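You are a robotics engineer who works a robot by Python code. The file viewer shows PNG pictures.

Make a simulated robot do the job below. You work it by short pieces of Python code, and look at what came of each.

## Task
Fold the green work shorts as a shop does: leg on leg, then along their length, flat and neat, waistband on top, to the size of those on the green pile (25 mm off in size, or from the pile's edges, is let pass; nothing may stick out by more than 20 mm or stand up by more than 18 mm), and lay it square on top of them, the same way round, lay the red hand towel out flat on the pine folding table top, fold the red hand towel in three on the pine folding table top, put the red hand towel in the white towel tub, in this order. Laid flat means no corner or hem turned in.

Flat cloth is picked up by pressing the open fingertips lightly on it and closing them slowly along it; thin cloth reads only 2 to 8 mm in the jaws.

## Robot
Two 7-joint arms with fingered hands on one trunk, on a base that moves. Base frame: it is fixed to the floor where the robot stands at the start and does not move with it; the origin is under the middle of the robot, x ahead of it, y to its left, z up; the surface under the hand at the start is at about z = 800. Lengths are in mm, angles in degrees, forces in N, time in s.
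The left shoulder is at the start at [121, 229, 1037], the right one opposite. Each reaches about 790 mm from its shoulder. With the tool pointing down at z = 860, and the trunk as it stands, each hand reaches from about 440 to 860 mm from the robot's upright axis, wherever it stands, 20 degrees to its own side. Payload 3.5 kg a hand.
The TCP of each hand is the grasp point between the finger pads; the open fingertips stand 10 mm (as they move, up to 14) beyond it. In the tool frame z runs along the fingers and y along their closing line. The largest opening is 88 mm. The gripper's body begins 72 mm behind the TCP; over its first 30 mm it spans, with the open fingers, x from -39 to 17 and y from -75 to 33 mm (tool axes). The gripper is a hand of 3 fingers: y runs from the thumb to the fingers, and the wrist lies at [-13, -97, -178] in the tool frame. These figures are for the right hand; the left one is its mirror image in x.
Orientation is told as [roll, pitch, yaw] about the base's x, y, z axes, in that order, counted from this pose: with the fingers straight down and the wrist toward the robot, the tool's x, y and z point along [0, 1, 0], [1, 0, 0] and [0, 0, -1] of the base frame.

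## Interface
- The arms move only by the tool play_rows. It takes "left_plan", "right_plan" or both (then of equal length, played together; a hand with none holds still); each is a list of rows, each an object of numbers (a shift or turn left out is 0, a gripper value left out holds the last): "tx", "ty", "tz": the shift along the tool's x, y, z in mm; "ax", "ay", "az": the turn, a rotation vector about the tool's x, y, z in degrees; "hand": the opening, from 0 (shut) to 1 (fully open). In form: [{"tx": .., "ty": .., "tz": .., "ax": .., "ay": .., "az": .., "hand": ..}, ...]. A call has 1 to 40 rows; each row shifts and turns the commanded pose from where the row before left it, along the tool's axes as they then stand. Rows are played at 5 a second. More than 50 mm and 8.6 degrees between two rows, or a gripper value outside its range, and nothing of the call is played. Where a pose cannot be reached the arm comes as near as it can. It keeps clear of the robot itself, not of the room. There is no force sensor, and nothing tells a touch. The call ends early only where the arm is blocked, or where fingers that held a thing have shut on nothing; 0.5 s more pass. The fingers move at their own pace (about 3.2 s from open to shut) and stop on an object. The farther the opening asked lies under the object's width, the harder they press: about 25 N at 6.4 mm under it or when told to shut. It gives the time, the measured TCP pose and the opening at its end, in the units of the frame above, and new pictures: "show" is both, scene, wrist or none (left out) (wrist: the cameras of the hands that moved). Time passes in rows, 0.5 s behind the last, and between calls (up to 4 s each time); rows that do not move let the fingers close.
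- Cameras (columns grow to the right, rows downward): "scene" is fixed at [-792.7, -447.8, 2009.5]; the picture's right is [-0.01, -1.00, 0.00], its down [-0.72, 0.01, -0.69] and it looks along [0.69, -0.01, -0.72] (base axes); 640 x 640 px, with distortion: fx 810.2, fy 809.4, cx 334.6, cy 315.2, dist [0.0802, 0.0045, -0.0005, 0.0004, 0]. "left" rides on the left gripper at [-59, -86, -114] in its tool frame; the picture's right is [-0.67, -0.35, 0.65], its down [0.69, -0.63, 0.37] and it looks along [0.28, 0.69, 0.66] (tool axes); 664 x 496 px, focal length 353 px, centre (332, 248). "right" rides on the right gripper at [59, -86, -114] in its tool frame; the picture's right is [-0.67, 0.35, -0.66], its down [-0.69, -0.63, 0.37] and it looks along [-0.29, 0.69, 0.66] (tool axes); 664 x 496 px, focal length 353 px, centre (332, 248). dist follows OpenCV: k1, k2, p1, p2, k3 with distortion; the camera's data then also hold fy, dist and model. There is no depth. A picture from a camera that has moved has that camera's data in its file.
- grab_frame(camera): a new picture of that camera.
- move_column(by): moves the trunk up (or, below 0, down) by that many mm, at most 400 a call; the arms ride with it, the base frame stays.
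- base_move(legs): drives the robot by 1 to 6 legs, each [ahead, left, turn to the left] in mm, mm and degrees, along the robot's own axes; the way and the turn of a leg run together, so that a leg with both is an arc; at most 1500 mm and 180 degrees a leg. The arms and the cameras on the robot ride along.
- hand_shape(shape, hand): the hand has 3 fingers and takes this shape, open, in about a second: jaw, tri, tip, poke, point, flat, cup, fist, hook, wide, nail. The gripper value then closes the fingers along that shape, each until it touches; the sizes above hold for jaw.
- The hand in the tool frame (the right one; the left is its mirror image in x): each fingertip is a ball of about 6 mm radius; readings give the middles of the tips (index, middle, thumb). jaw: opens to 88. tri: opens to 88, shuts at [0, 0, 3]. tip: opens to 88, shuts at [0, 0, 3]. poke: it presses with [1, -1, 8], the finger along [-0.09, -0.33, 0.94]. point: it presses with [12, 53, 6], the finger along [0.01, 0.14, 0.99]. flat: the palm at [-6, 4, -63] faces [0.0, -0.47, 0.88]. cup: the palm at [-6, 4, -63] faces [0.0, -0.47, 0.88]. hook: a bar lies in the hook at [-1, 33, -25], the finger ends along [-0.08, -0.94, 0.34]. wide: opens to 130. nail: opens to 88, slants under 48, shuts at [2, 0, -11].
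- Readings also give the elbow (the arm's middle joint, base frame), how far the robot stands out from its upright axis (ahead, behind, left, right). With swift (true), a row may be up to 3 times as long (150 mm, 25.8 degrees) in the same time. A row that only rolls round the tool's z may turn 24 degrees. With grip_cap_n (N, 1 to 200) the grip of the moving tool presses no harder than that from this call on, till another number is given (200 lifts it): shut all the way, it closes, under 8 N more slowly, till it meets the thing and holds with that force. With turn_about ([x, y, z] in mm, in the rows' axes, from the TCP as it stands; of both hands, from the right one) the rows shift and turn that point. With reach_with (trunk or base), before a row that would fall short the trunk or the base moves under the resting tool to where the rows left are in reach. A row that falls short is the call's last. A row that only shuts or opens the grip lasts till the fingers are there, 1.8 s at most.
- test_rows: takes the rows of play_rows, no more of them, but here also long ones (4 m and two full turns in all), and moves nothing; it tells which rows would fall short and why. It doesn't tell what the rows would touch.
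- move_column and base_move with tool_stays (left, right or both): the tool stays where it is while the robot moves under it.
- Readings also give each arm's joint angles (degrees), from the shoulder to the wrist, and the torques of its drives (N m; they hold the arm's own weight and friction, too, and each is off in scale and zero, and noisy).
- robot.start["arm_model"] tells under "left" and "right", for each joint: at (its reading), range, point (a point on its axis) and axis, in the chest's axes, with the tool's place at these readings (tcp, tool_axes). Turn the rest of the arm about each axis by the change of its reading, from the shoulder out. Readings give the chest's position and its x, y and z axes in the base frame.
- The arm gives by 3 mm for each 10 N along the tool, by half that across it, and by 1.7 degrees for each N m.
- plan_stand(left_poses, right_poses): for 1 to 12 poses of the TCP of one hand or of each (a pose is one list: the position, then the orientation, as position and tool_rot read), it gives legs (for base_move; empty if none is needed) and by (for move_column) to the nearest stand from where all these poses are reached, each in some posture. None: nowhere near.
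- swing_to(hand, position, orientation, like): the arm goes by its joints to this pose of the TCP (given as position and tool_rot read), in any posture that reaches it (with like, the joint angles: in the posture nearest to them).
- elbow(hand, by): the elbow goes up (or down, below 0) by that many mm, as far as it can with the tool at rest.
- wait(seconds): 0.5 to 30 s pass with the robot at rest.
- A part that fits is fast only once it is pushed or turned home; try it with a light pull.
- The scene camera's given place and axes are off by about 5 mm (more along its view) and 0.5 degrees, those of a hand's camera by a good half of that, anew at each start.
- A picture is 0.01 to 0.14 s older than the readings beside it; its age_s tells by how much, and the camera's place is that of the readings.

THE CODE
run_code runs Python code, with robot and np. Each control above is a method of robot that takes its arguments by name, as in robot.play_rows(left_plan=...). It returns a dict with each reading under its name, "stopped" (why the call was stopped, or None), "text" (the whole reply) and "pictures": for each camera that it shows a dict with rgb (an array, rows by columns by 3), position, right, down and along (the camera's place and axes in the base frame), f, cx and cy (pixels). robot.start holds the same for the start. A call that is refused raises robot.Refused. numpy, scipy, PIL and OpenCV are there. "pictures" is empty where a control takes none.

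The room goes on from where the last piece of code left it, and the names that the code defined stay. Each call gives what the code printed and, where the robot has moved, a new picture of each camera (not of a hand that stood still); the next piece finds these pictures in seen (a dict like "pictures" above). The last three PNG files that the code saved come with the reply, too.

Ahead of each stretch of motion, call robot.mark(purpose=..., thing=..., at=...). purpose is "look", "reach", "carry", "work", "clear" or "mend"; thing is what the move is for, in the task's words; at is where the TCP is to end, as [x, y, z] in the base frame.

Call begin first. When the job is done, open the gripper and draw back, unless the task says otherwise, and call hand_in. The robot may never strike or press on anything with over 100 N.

Request:
begin()

```text
The code runs in /workdir/runs/start0.
time: 0.0
left_position: [399.7, -68.0, 1207.1]
left_tool_rot: [0.2, -0.1, 0.1]
left_gripper_width: 87.8
left_shape: jaw
left_fingertips: [[-5.7, 49.2, 1.6], [8.4, 49.8, 3.1], [-0.3, -50.5, 1.1]]
left_joint angles: [160.8, 36.1, -72.3, 81.1, 153.3, -132.6, 130.9]
left_joint torques: [9.26, 5.4, 2.94, -4.35, -0.35, -0.13, -0.1]
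left_elbow: [295.0, 215.0, 1284.0]
right_position: [272.4, -419.4, 995.7]
right_tool_rot: [0.0, 0.3, 0.2]
right_gripper_width: 87.5
right_shape: jaw
right_fingertips: [[5.1, 48.8, 2.1], [-9.2, 50.3, 3.1], [-0.1, -50.5, 1.1]]
right_joint angles: [-41.8, 65.6, 103.9, 138.0, 144.2, -109.3, 56.6]
right_joint torques: [-3.13, 5.46, 3.43, -2.44, -0.11, 0.09, 0.11]
right_elbow: [-42.0, -510.0, 1004.0]
trunk travel left (down, up): [-105.0, 349.0]
robot x, y, heading: [-1.6, -1.0, -0.1]
stands out: [460.0, 240.0, 290.0, 580.0]
chest position: [67.6, -1.8, 1015.3]
chest axes: [[0.9484, 0.0006, -0.3169], [0.0, 1.0, 0.0018], [0.3169, -0.0017, 0.9484]]
at 0 s; pictures: scene, right, left
```

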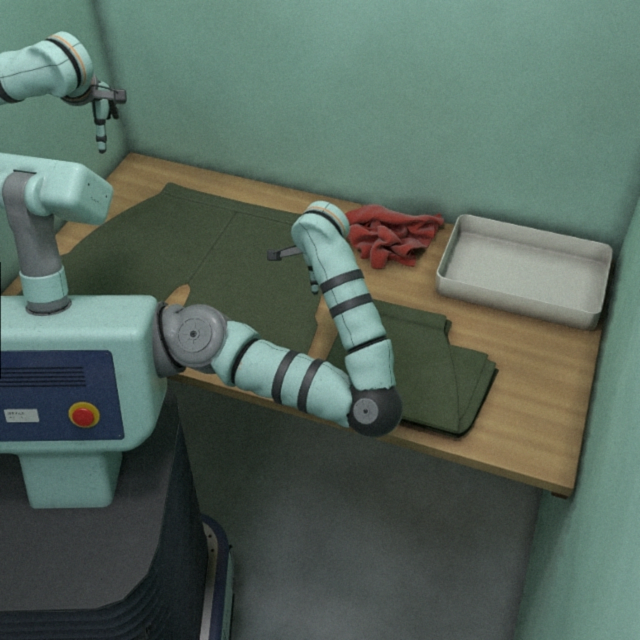

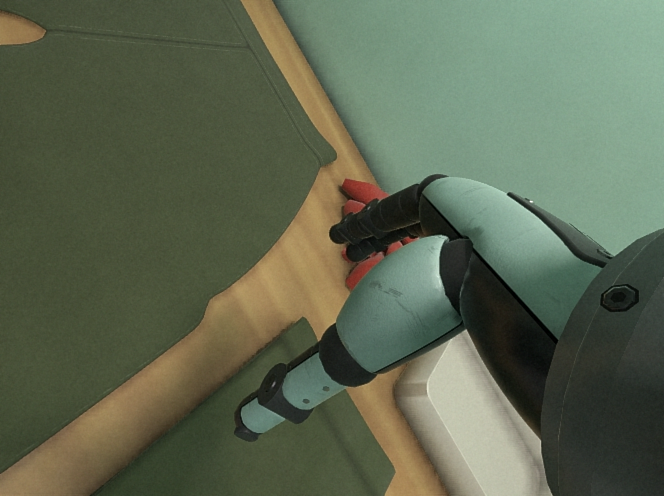

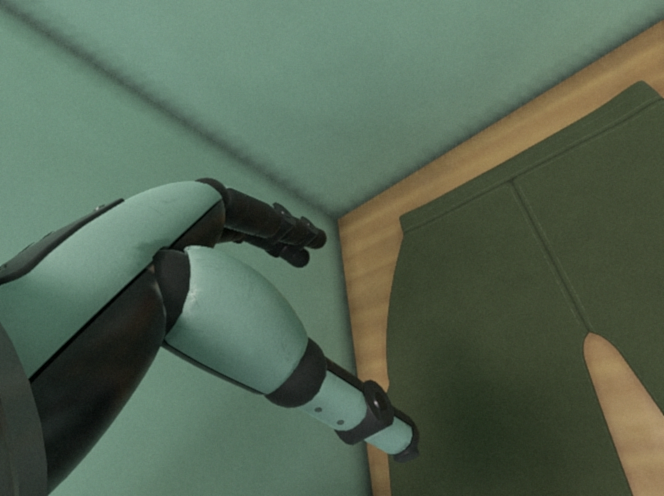

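```python
import numpy as np, cv2, json
from PIL import Image
s=robot.start
print(s.keys())
for k,v in s.items():
    if k not in('pictures','text'): print(k,v)
for c,p in s['pictures'].items():
    print(c,{k:v for k,v in p.items() if k!='rgb'},p['rgb'].shape)
    Image.fromarray(p['rgb']).save(f'start_{c}.png')
im=Image.fromarray(s['pictures']['scene']['rgb']).resize((1600,1600),Image.LANCZOS); im.save('big.png')
```

```text
dict_keys(['stopped', 'text', 'time', 'left_position', 'left_tool_rot', 'left_gripper_width', 'left_shape', 'left_fingertips', 'left_joint angles', 'left_joint torques', 'left_elbow', 'right_position', 'right_tool_rot', 'right_gripper_width', 'right_shape', 'right_fingertips', 'right_joint angles', 'right_joint torques', 'right_elbow', 'trunk travel left (down, up)', 'robot x, y, heading', 'stands out', 'chest position', 'chest axes', 'pictures', 'arm_model'])
stopped None
time 0.0
left_position [399.7, -68.0, 1207.1]
left_tool_rot [0.2, -0.1, 0.1]
left_gripper_width 87.8
left_shape jaw
left_fingertips [[-5.7, 49.2, 1.6], [8.4, 49.8, 3.1], [-0.3, -50.5, 1.1]]
left_joint angles [160.8, 36.1, -72.3, 81.1, 153.3, -132.6, 130.9]
left_joint torques [9.26, 5.4, 2.94, -4.35, -0.35, -0.13, -0.1]
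left_elbow [295.0, 215.0, 1284.0]
right_position [272.4, -419.4, 995.7]
right_tool_rot [0.0, 0.3, 0.2]
right_gripper_width 87.5
right_shape jaw
right_fingertips [[5.1, 48.8, 2.1], [-9.2, 50.3, 3.1], [-0.1, -50.5, 1.1]]
right_joint angles [-41.8, 65.6, 103.9, 138.0, 144.2, -109.3, 56.6]
right_joint torques [-3.13, 5.46, 3.43, -2.44, -0.11, 0.09, 0.11]
right_elbow [-42.0, -510.0, 1004.0]
trunk travel left (down, up) [-105.0, 349.0]
robot x, y, heading [-1.6, -1.0, -0.1]
stands out [460.0, 240.0, 290.0, 580.0]
chest position [67.6, -1.8, 1015.3]
chest axes [[0.9484, 0.0006, -0.3169], [0.0, 1.0, 0.0018], [0.3169, -0.0017, 0.9484]]
arm_model {'left': {'at': [160.82, 36.13, -72.27, 81.13, 153.31, -132.56, 130.89], 'range': [[-66.0, 170.0], [-23.0, 147.0], [-147.0, 147.0], [2.0, 144.0], [-164.0, 164.0], [-164.0, 164.0], [-172.0, 172.0]], 'point': [[37.2, 174.8, 0.3], [43.6, 230.8, 37.2], [71.5, 235.1, 123.0], [131.1, 216.9, 326.4], [128.2, 135.0, 376.4], [101.6, -51.1, 425.8], [147.0, -51.1, 394.9]], 'axis': [[0.0002, -0.9558, -0.2939], [-0.9453, -0.0961, 0.3116], [-0.3084, -0.0475, -0.9501], [0.9327, -0.2112, -0.2922], [0.137, 0.9573, -0.2546], [-0.7828, 0.5654, -0.2599], [-0.8262, -0.0004, 0.5633]], 'slides': [False, False, False, False, False, False, False], 'tcp': [250.4, -63.7, 288.5], 'tool_axes': [[-0.0014, 1.0, -0.0014], [0.9471, 0.0018, 0.3209], [0.3209, -0.0008, -0.9471]]}, 'right': {'at': [-41.81, 65.64, 103.95, 138.04, 144.22, -109.3, 56.57], 'range': [[-66.0, 170.0], [-23.0, 147.0], [-147.0, 147.0], [2.0, 144.0], [-164.0, 164.0], [-164.0, 164.0], [-172.0, 172.0]], 'point': [[37.0, -171.2, 0.8], [23.6, -237.1, 5.8], [-16.3, -314.9, -16.9], [-100.7, -508.2, -44.9], [-54.2, -499.8, 38.6], [48.9, -428.1, 187.0], [94.2, -428.2, 155.7]], 'axis': [[-0.0013, -0.9548, 0.2971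], [-0.747, 0.1985, 0.6346], [-0.4419, -0.8613, -0.2508], [-0.8447, 0.3054, 0.4396], [0.5306, 0.3688, 0.7632], [0.8228, -0.4746, 0.3127], [0.8229, -0.0016, -0.5682]], 'slides': [False, False, False, False, False, False, False], 'tcp': [196.9, -415.9, 48.7], 'tool_axes': [[-0.0013, 1.0, -0.0047], [0.949, 0.0027, 0.3152], [0.3152, -0.004, -0.949]]}}
scene {'position': array([-792.7, -447.8, 2009.5]), 'right': array([-0.0097, -1.    ,  0.    ]), 'down': array([-0.721 ,  0.007 , -0.6929]), 'along': array([ 0.6928, -0.0067, -0.7211]), 'f': 810.2, 'cx': 334.6, 'cy': 315.2, 'fy': 809.4, 'dist': array([ 0.0802,  0.0045, -0.0005,  0.0004,  0.    ]), 'model': 'radial', 'age_s': 0.046} (640, 640, 3)
right {'position': array([ 187.1, -360.5, 1110. ]), 'right': array([ 0.354 , -0.6678,  0.6549]), 'down': array([-0.6274, -0.6888, -0.3631]), 'along': array([ 0.6935, -0.2823, -0.6629]), 'f': 353.3, 'cx': 332.0, 'cy': 248.0, 'age_s': 0.045} (496, 664, 3)
left {'position': array([ 313.5, -127.6, 1321.3]), 'right': array([-0.3446, -0.6696, -0.658 ]), 'down': array([-0.6312,  0.6842, -0.3655]), 'along': array([ 0.6949,  0.2893, -0.6583]), 'f': 353.3, 'cx': 332.0, 'cy': 248.0, 'age_s': 0.019} (496, 664, 3)
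at 0 s; pictures: start_right.png, start_left.png, big.png
```

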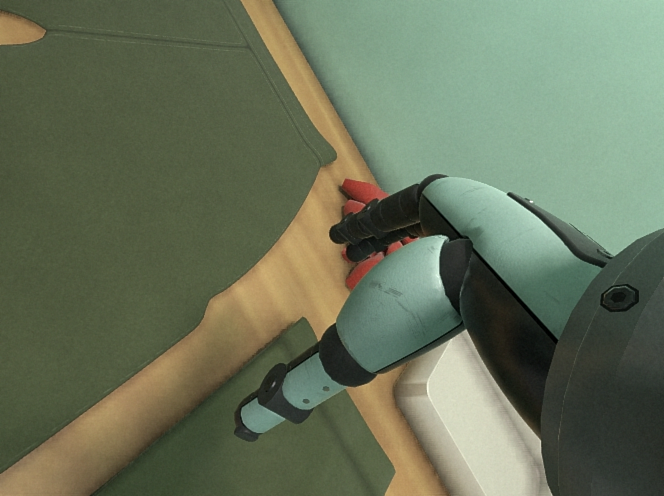

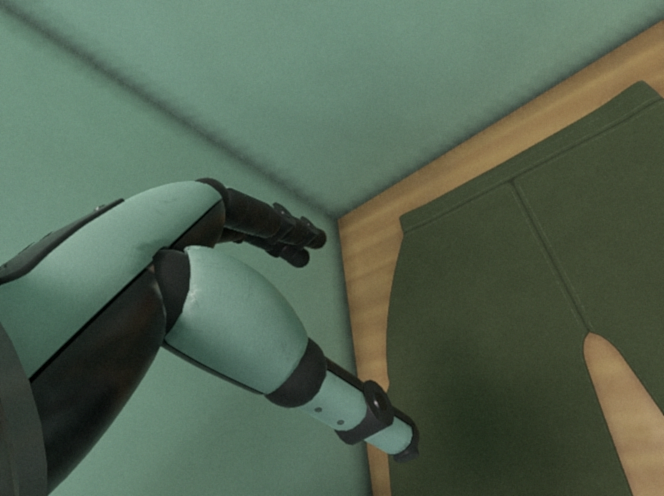

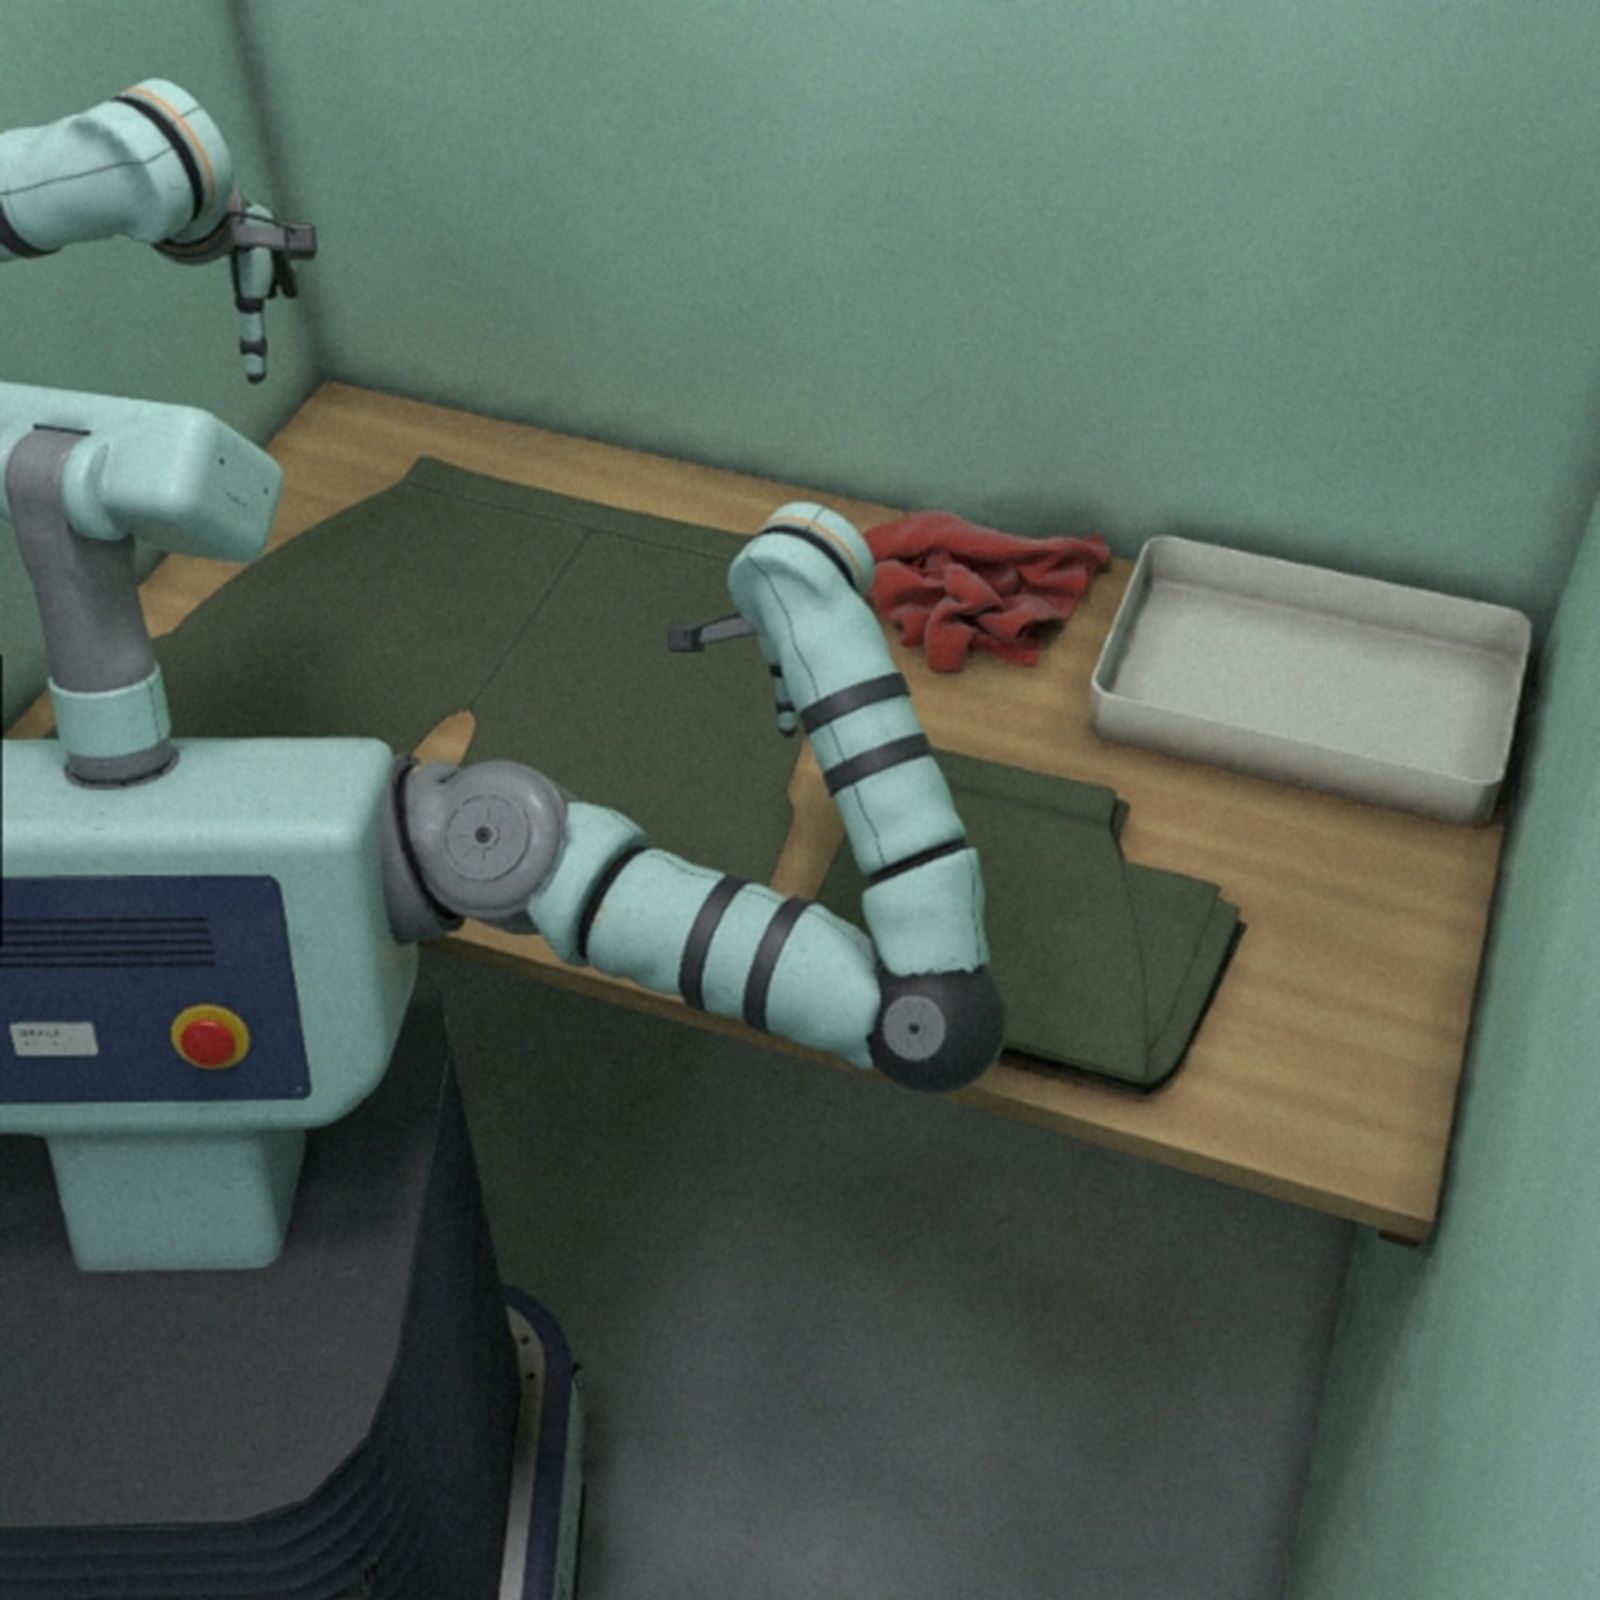

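```python
from scipy.spatial.transform import Rotation as Rot
from PIL import ImageDraw
def proj(p,P):
    P=np.asarray(P,float); d=P-p['position']
    X=d@p['right'];Y=d@p['down'];Z=d@p['along']
    Zs=np.where(Z>1,Z,np.nan)
    x=X/Zs;y=Y/Zs
    if 'dist' in p and p['dist'] is not None:
        k1,k2,p1,p2,k3=p['dist']; r2=x*x+y*y
        f=1+k1*r2+k2*r2**2+k3*r2**3
        x,y=x*f+2*p1*x*y+p2*(r2+2*x*x), y*f+p1*(r2+2*y*y)+2*p2*x*y
    return np.stack([p['cx']+p['f']*x,p['cy']+p.get('fy',p['f'])*y],-1)
def ray(p,uv):
    u,v=uv; x=(u-p['cx'])/p['f']; y=(v-p['cy'])/p.get('fy',p['f'])
    if 'dist' in p and p['dist'] is not None:
        q=cv2.undistortPoints(np.array([[[x,y]]],float),np.eye(3),np.array(p['dist'],float))[0,0]; x,y=q
    d=p['right']*x+p['down']*y+p['along']; return d/np.linalg.norm(d)
def unproj(p,uv,z=800):
    d=ray(p,uv); t=(z-p['position'][2])/d[2]; return p['position']+t*d
def tri(obs):
    A=np.zeros((3,3));b=np.zeros(3)
    for p,uv in obs:
        d=ray(p,uv);M=np.eye(3)-np.outer(d,d);A+=M;b+=M@p['position']
    X=np.linalg.solve(A,b)
    return X,[np.round(proj(p,X)-np.array(uv),1) for p,uv in obs]
def ortho(p,xr=(-100,900),yr=(-1100,600),z=800,sc=1.0,grid=100,gain=1.0,name=None,pts=None,raw=False):
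    # up = +x, left = +y
    H=int((xr[1]-xr[0])*sc);W=int((yr[1]-yr[0])*sc)
    xs=xr[1]-(np.arange(H)+.5)/sc; ys=yr[1]-(np.arange(W)+.5)/sc
    Y,X=np.meshgrid(ys,xs)
    uv=proj(p,np.stack([X,Y,np.full_like(X,z)],-1))
    uv=np.nan_to_num(uv,nan=-10).astype(np.float32)
    o=cv2.remap(p['rgb'],uv[...,0],uv[...,1],cv2.INTER_CUBIC)
    o=np.clip(o*float(gain),0,255).astype(np.uint8)
    if raw: return o
    im=Image.fromarray(o);d=ImageDraw.Draw(im,'RGBA')
    if grid:
        for x in range(int(np.ceil(xr[0]/grid)*grid),int(xr[1])+1,grid):
            r=(xr[1]-x)*sc; d.line([(0,r),(W,r)],fill=(255,255,255,60)); d.text((2,r+1),str(x),fill=(255,255,0,255))
        for y in range(int(np.ceil(yr[0]/grid)*grid),int(yr[1])+1,grid):
            c=(yr[1]-y)*sc; d.line([(c,0),(c,H)],fill=(255,255,255,60)); d.text((c+2,2),str(y),fill=(255,255,0,255))
    if pts is not None:
        for poly in pts:
            q=[((yr[1]-a[1])*sc,(xr[1]-a[0])*sc) for a in poly]
            if len(q)>1: d.line(q,fill=(255,80,255,200))
            for c,r in q: d.ellipse([c-2,r-2,c+2,r+2],outline=(0,255,255,255))
    if name: im.save(name)
    return im
S0=s['pictures']
ortho(S0['scene'],name='o_scene.png',gain=1.3,xr=(-100,1000),yr=(-1100,600))
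ortho(S0['left'],name='o_left.png',gain=1.3,xr=(-100,1000),yr=(-1100,600))
ortho(S0['right'],name='o_right.png',gain=1.3,xr=(-100,1000),yr=(-1100,600))
print(tri([(S0['left'],(589,333)),(S0['right'],(46,32)),(S0['scene'],(188,284.5))]))
print(tri([(S0['left'],(512,180)),(S0['right'],(248,45)),(S0['scene'],(235.5,212.5))]))
```

```text
(array([ 436.93557592, -147.18096068,  813.64510427]), [array([ 2.8, -4.6]), array([ 2.8, -7.8]), array([-1.7,  4.2])])
(array([ 667.70750016, -229.69471459,  817.01074094]), [array([-0.9, -2.3]), array([ 5.4, -2.4]), array([-1.8,  5. ])])
at 0 s; pictures: o_scene.png, o_left.png, o_right.png
```

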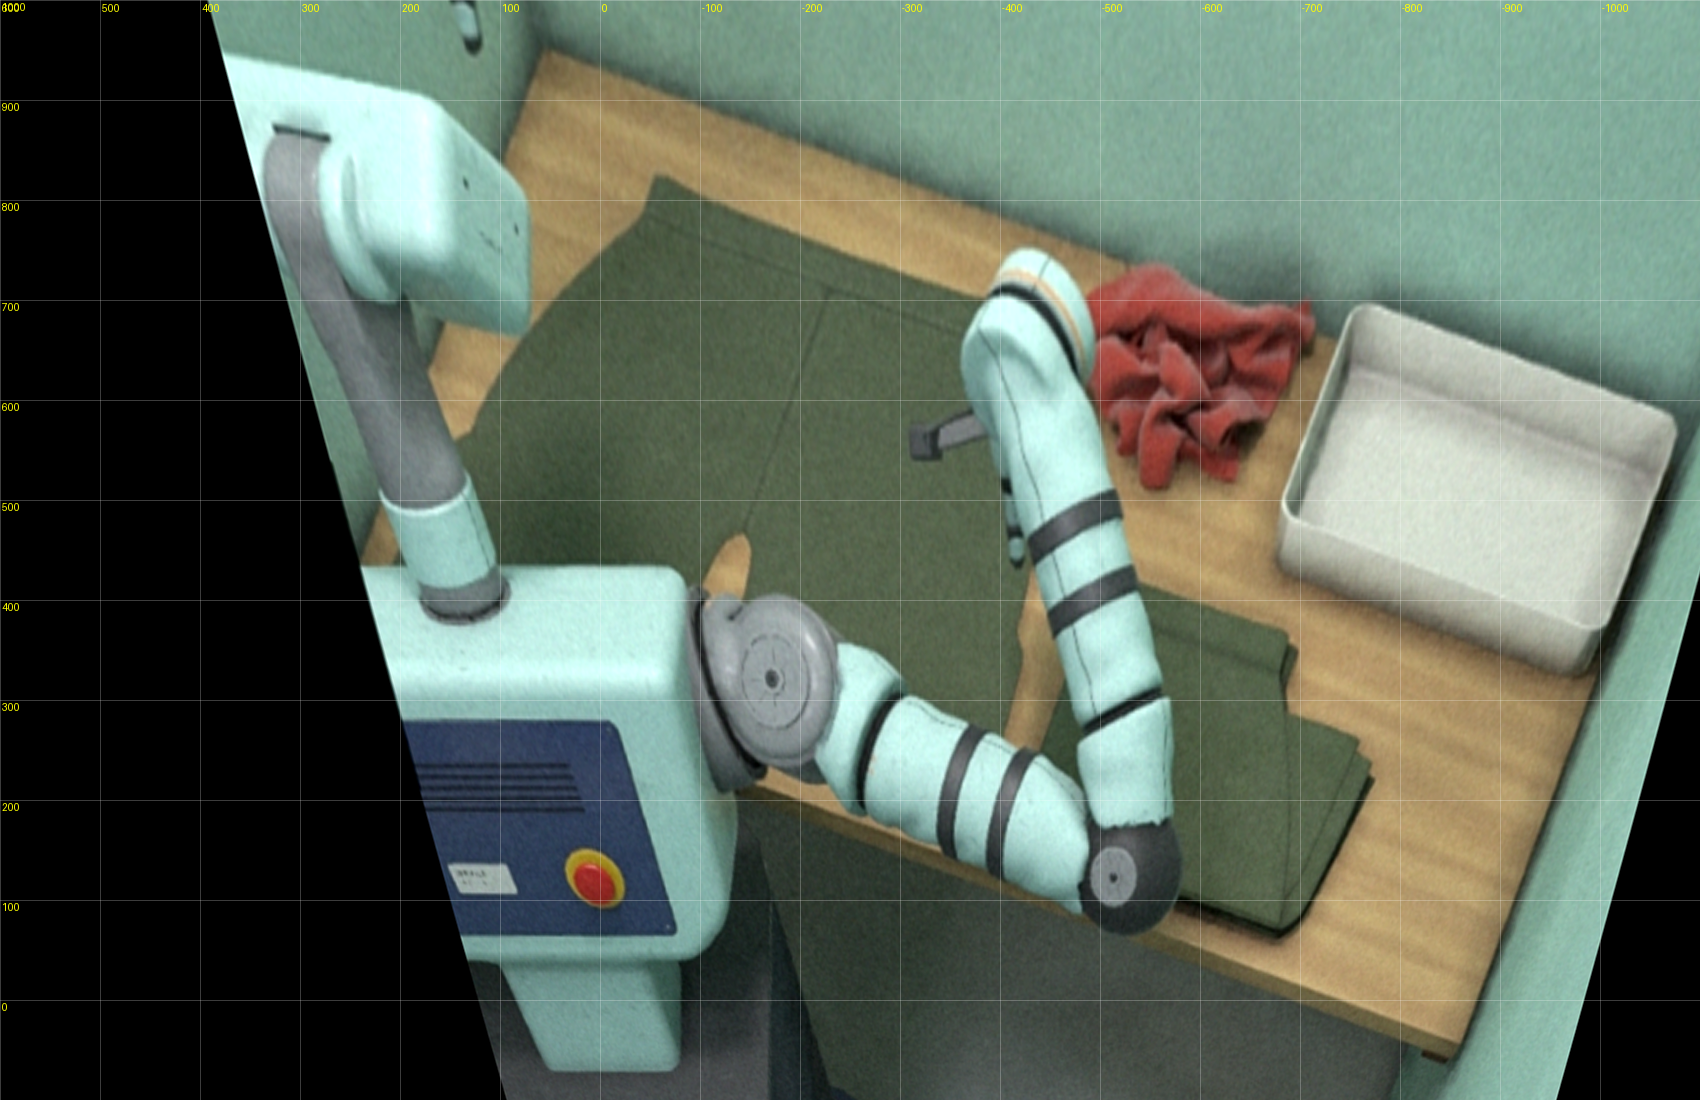

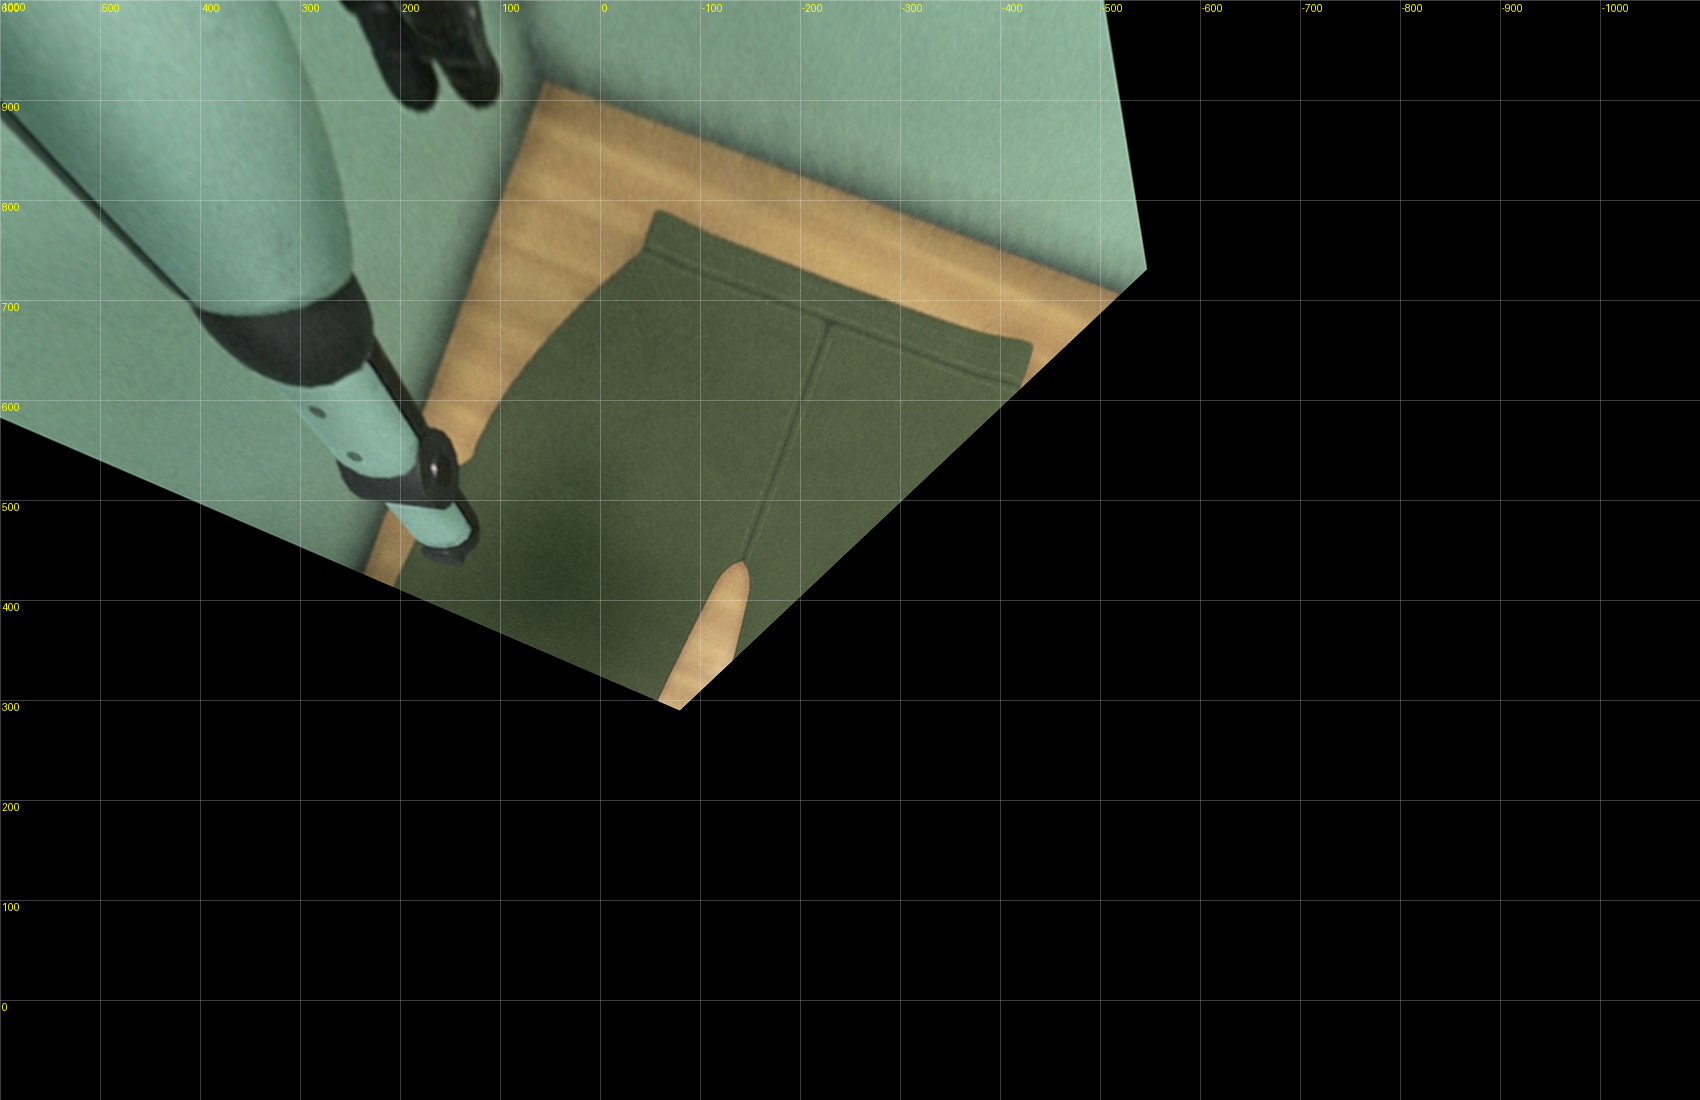

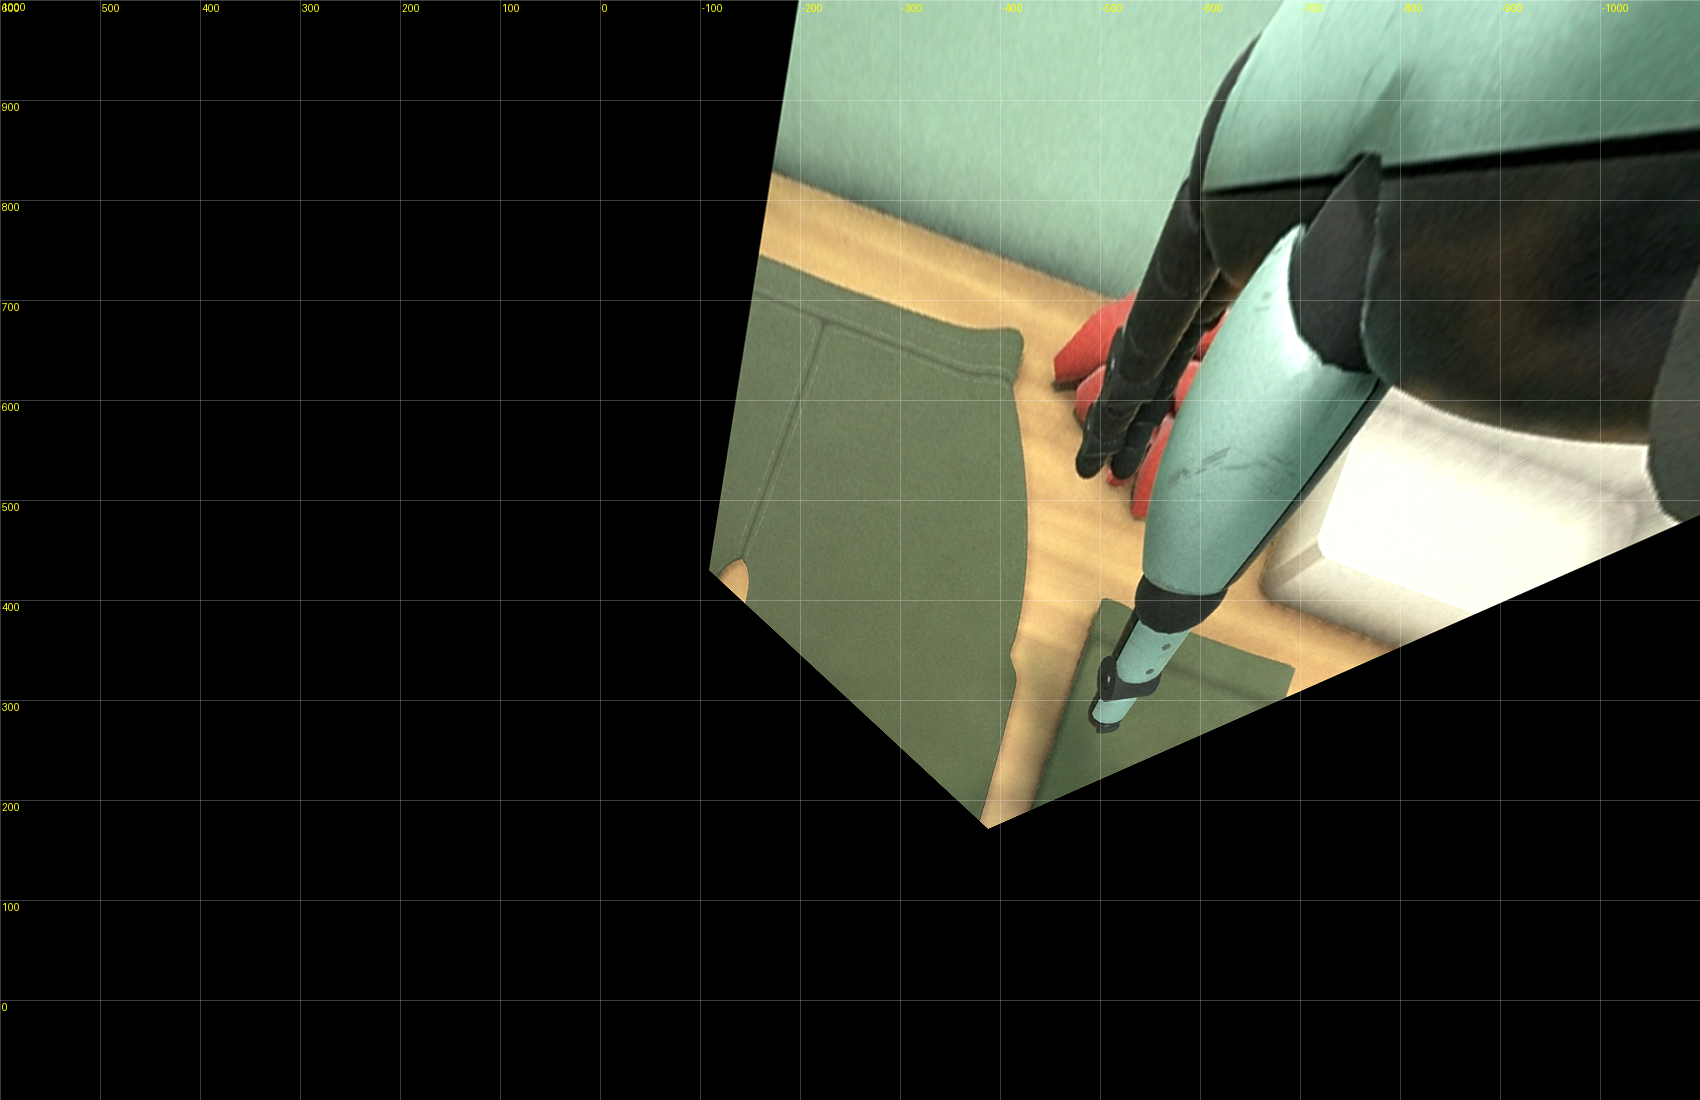

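```python
def grab(cam,n=4):
    acc=None
    for i in range(n):
        r=robot.grab_frame(camera=cam); p=r['pictures'][cam]
        acc=p['rgb'].astype(float) if acc is None else acc+p['rgb']
    p=dict(p); p['rgb']=np.clip(acc/n+.5,0,255).astype(np.uint8); return p
A0={c:grab(c,6) for c in ('scene','left','right')}
def zoom(p,box,k=4,name='z.png',gain=1.3,step=20,pts=None):
    x0,y0,x1,y1=box
    a=p['rgb'][y0:y1,x0:x1]
    a=cv2.resize(a,None,fx=k,fy=k,interpolation=cv2.INTER_CUBIC)
    im=Image.fromarray(np.clip(a*float(gain),0,255).astype(np.uint8)); d=ImageDraw.Draw(im,'RGBA')
    if step:
        for x in range(int(np.ceil(x0/step)*step),x1,step):
            c=(x-x0+.5)*k; d.line([(c,0),(c,im.size[1])],fill=(255,255,255,40)); d.text((c+2,0),str(x),fill=(255,255,0,255))
        for y in range(int(np.ceil(y0/step)*step),y1,step):
            c=(y-y0+.5)*k; d.line([(0,c),(im.size[0],c)],fill=(255,255,255,40)); d.text((0,c+1),str(y),fill=(255,255,0,255))
    if pts is not None:
        for u,v in pts:
            c=(u-x0+.5)*k;r=(v-y0+.5)*k; d.ellipse([c-3,r-3,c+3,r+3],outline=(0,255,255,255))
    if name: im.save(name)
    return im
zoom(A0['scene'],(280,180,640,510),4,'z1.png',1.5)
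zoom(A0['scene'],(0,100,360,400),4,'z2.png',1.5)
print(robot.grab_frame(camera='scene')['text'])
for a,b in [((589,333),(46,32)),((512,180),(248,45))]:
    print(tri([(A0['left'],a),(A0['right'],b)]))
```

```text
taken
(array([ 439.08512573, -142.45565687,  799.13457626]), [array([-0.1, -1. ]), array([-1.7, -0.2])])
(array([ 666.65564317, -227.60731158,  810.0357084 ]), [array([-0.1,  1.3]), array([1.4, 0.2])])
at 0 s; pictures: z1.png, z2.png
```

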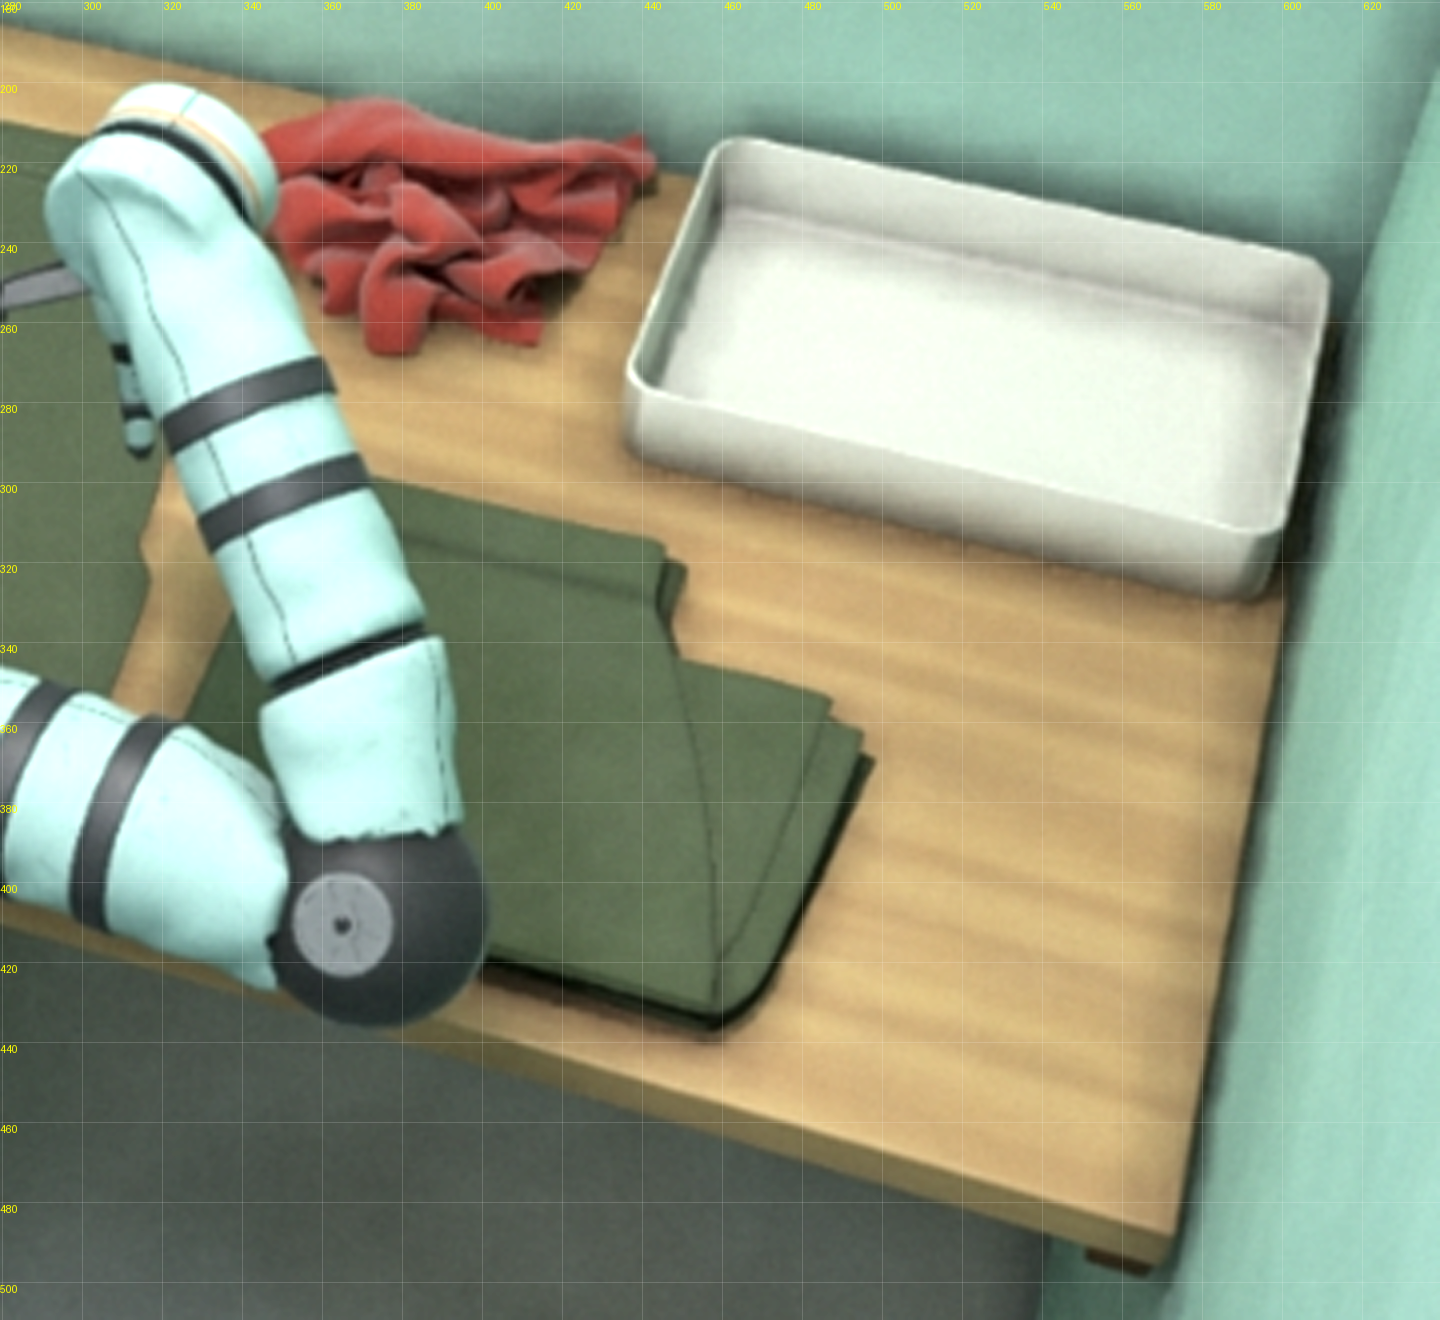

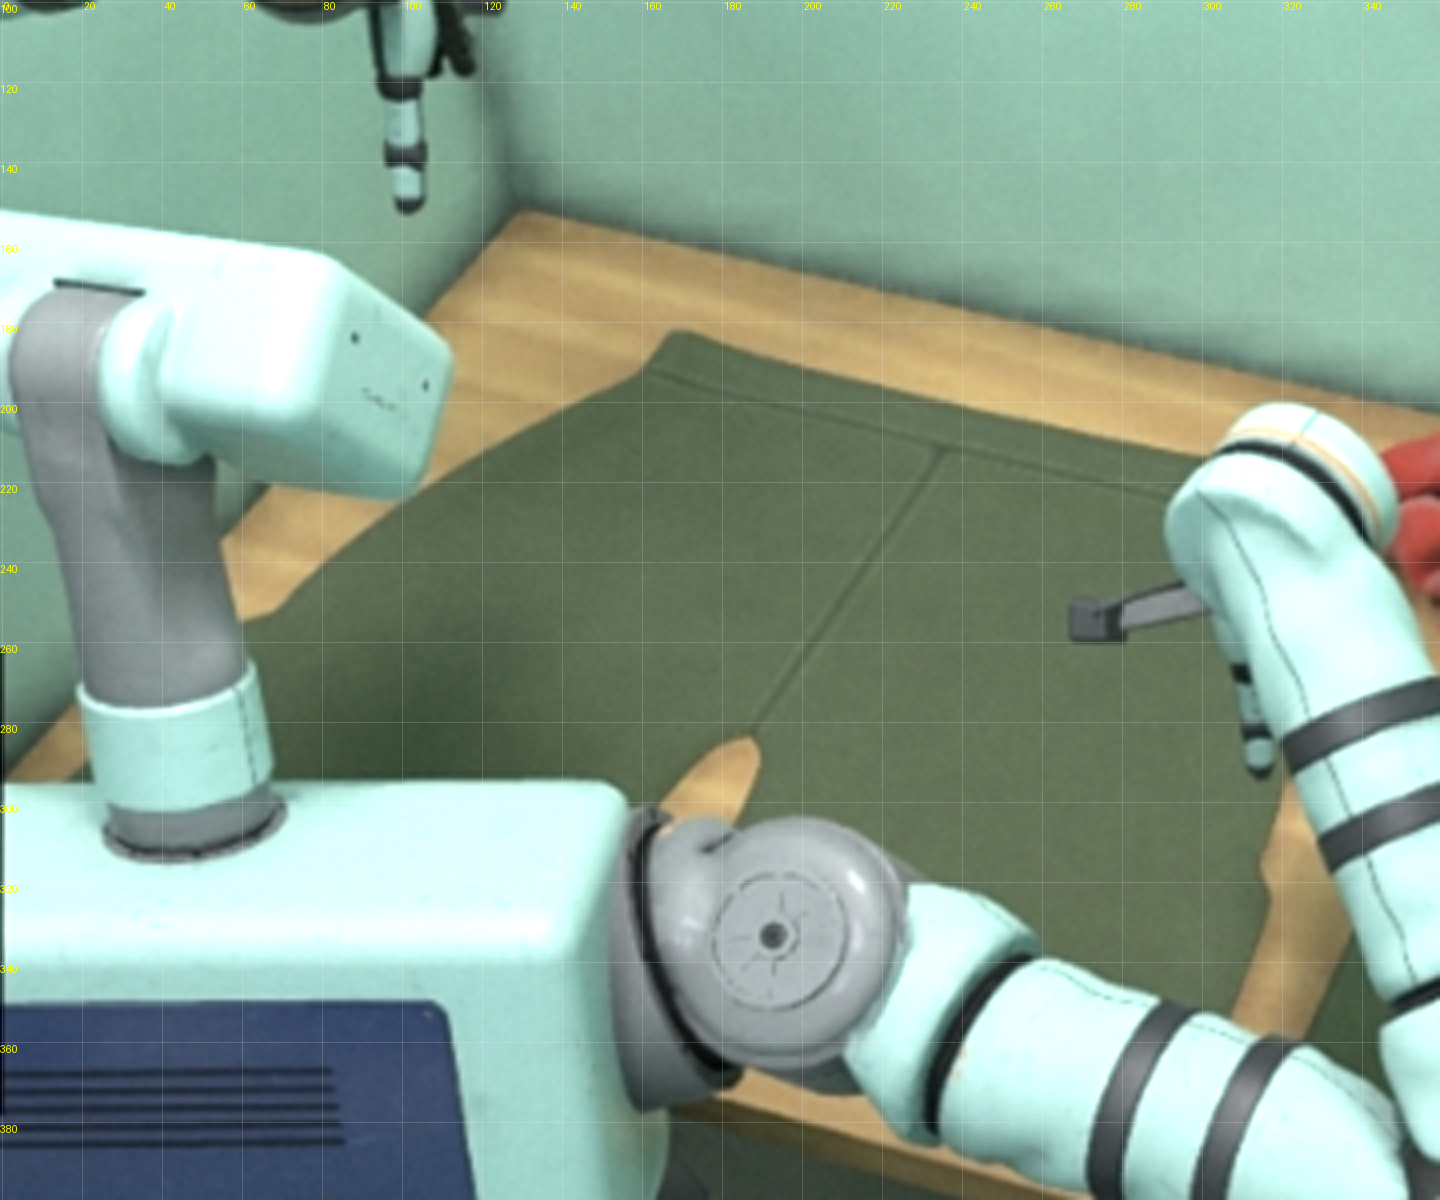

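```python
zoom(A0['left'],(240,60,664,496),3,'z1.png',1.5)
zoom(A0['right'],(0,0,460,496),3,'z2.png',1.3)
R0=np.array([[0,1,0],[1,0,0],[0,0,-1]],float).T
def Rof(rpy): return Rot.from_euler('xyz',rpy,degrees=True).as_matrix()@R0
def rpyof(R): return Rot.from_matrix(R@R0.T).as_euler('xyz',degrees=True)
for h in('left','right'):
    R=Rof(s[h+'_tool_rot']);P=np.array(s[h+'_position'])
    tips=P+np.array(s[h+'_fingertips'])@R.T
    print(h,tips,proj(A0['scene'],tips),proj(A0[h],tips))
```

```text
left [[ 448.91261592  -73.6084966  1205.56598566]
 [ 449.49052805  -59.50231639 1204.11626239]
 [ 349.2025924   -68.3842936  1205.9108221 ]] [[114.70511606 124.27049039]
 [106.79702562 124.76442597]
 [101.16749543 157.55537599]] [[319.3376188  236.15906354]
 [303.65061572 254.6210467 ]
 [403.83412287 428.25753557]]
right [[ 321.17023598 -414.129728    993.34451375]
 [ 322.71488666 -428.42442325  992.33667351]
 [ 221.89558944 -419.67629498  994.86443125]] [[310.63566793 262.0262245 ]
 [318.3512831  261.81755421]
 [313.15403011 299.23701606]] [[345.10168784 238.82135088]
 [362.13383808 256.17576161]
 [260.93350465 431.15095825]]
at 0 s; pictures: z1.png, z2.png
```

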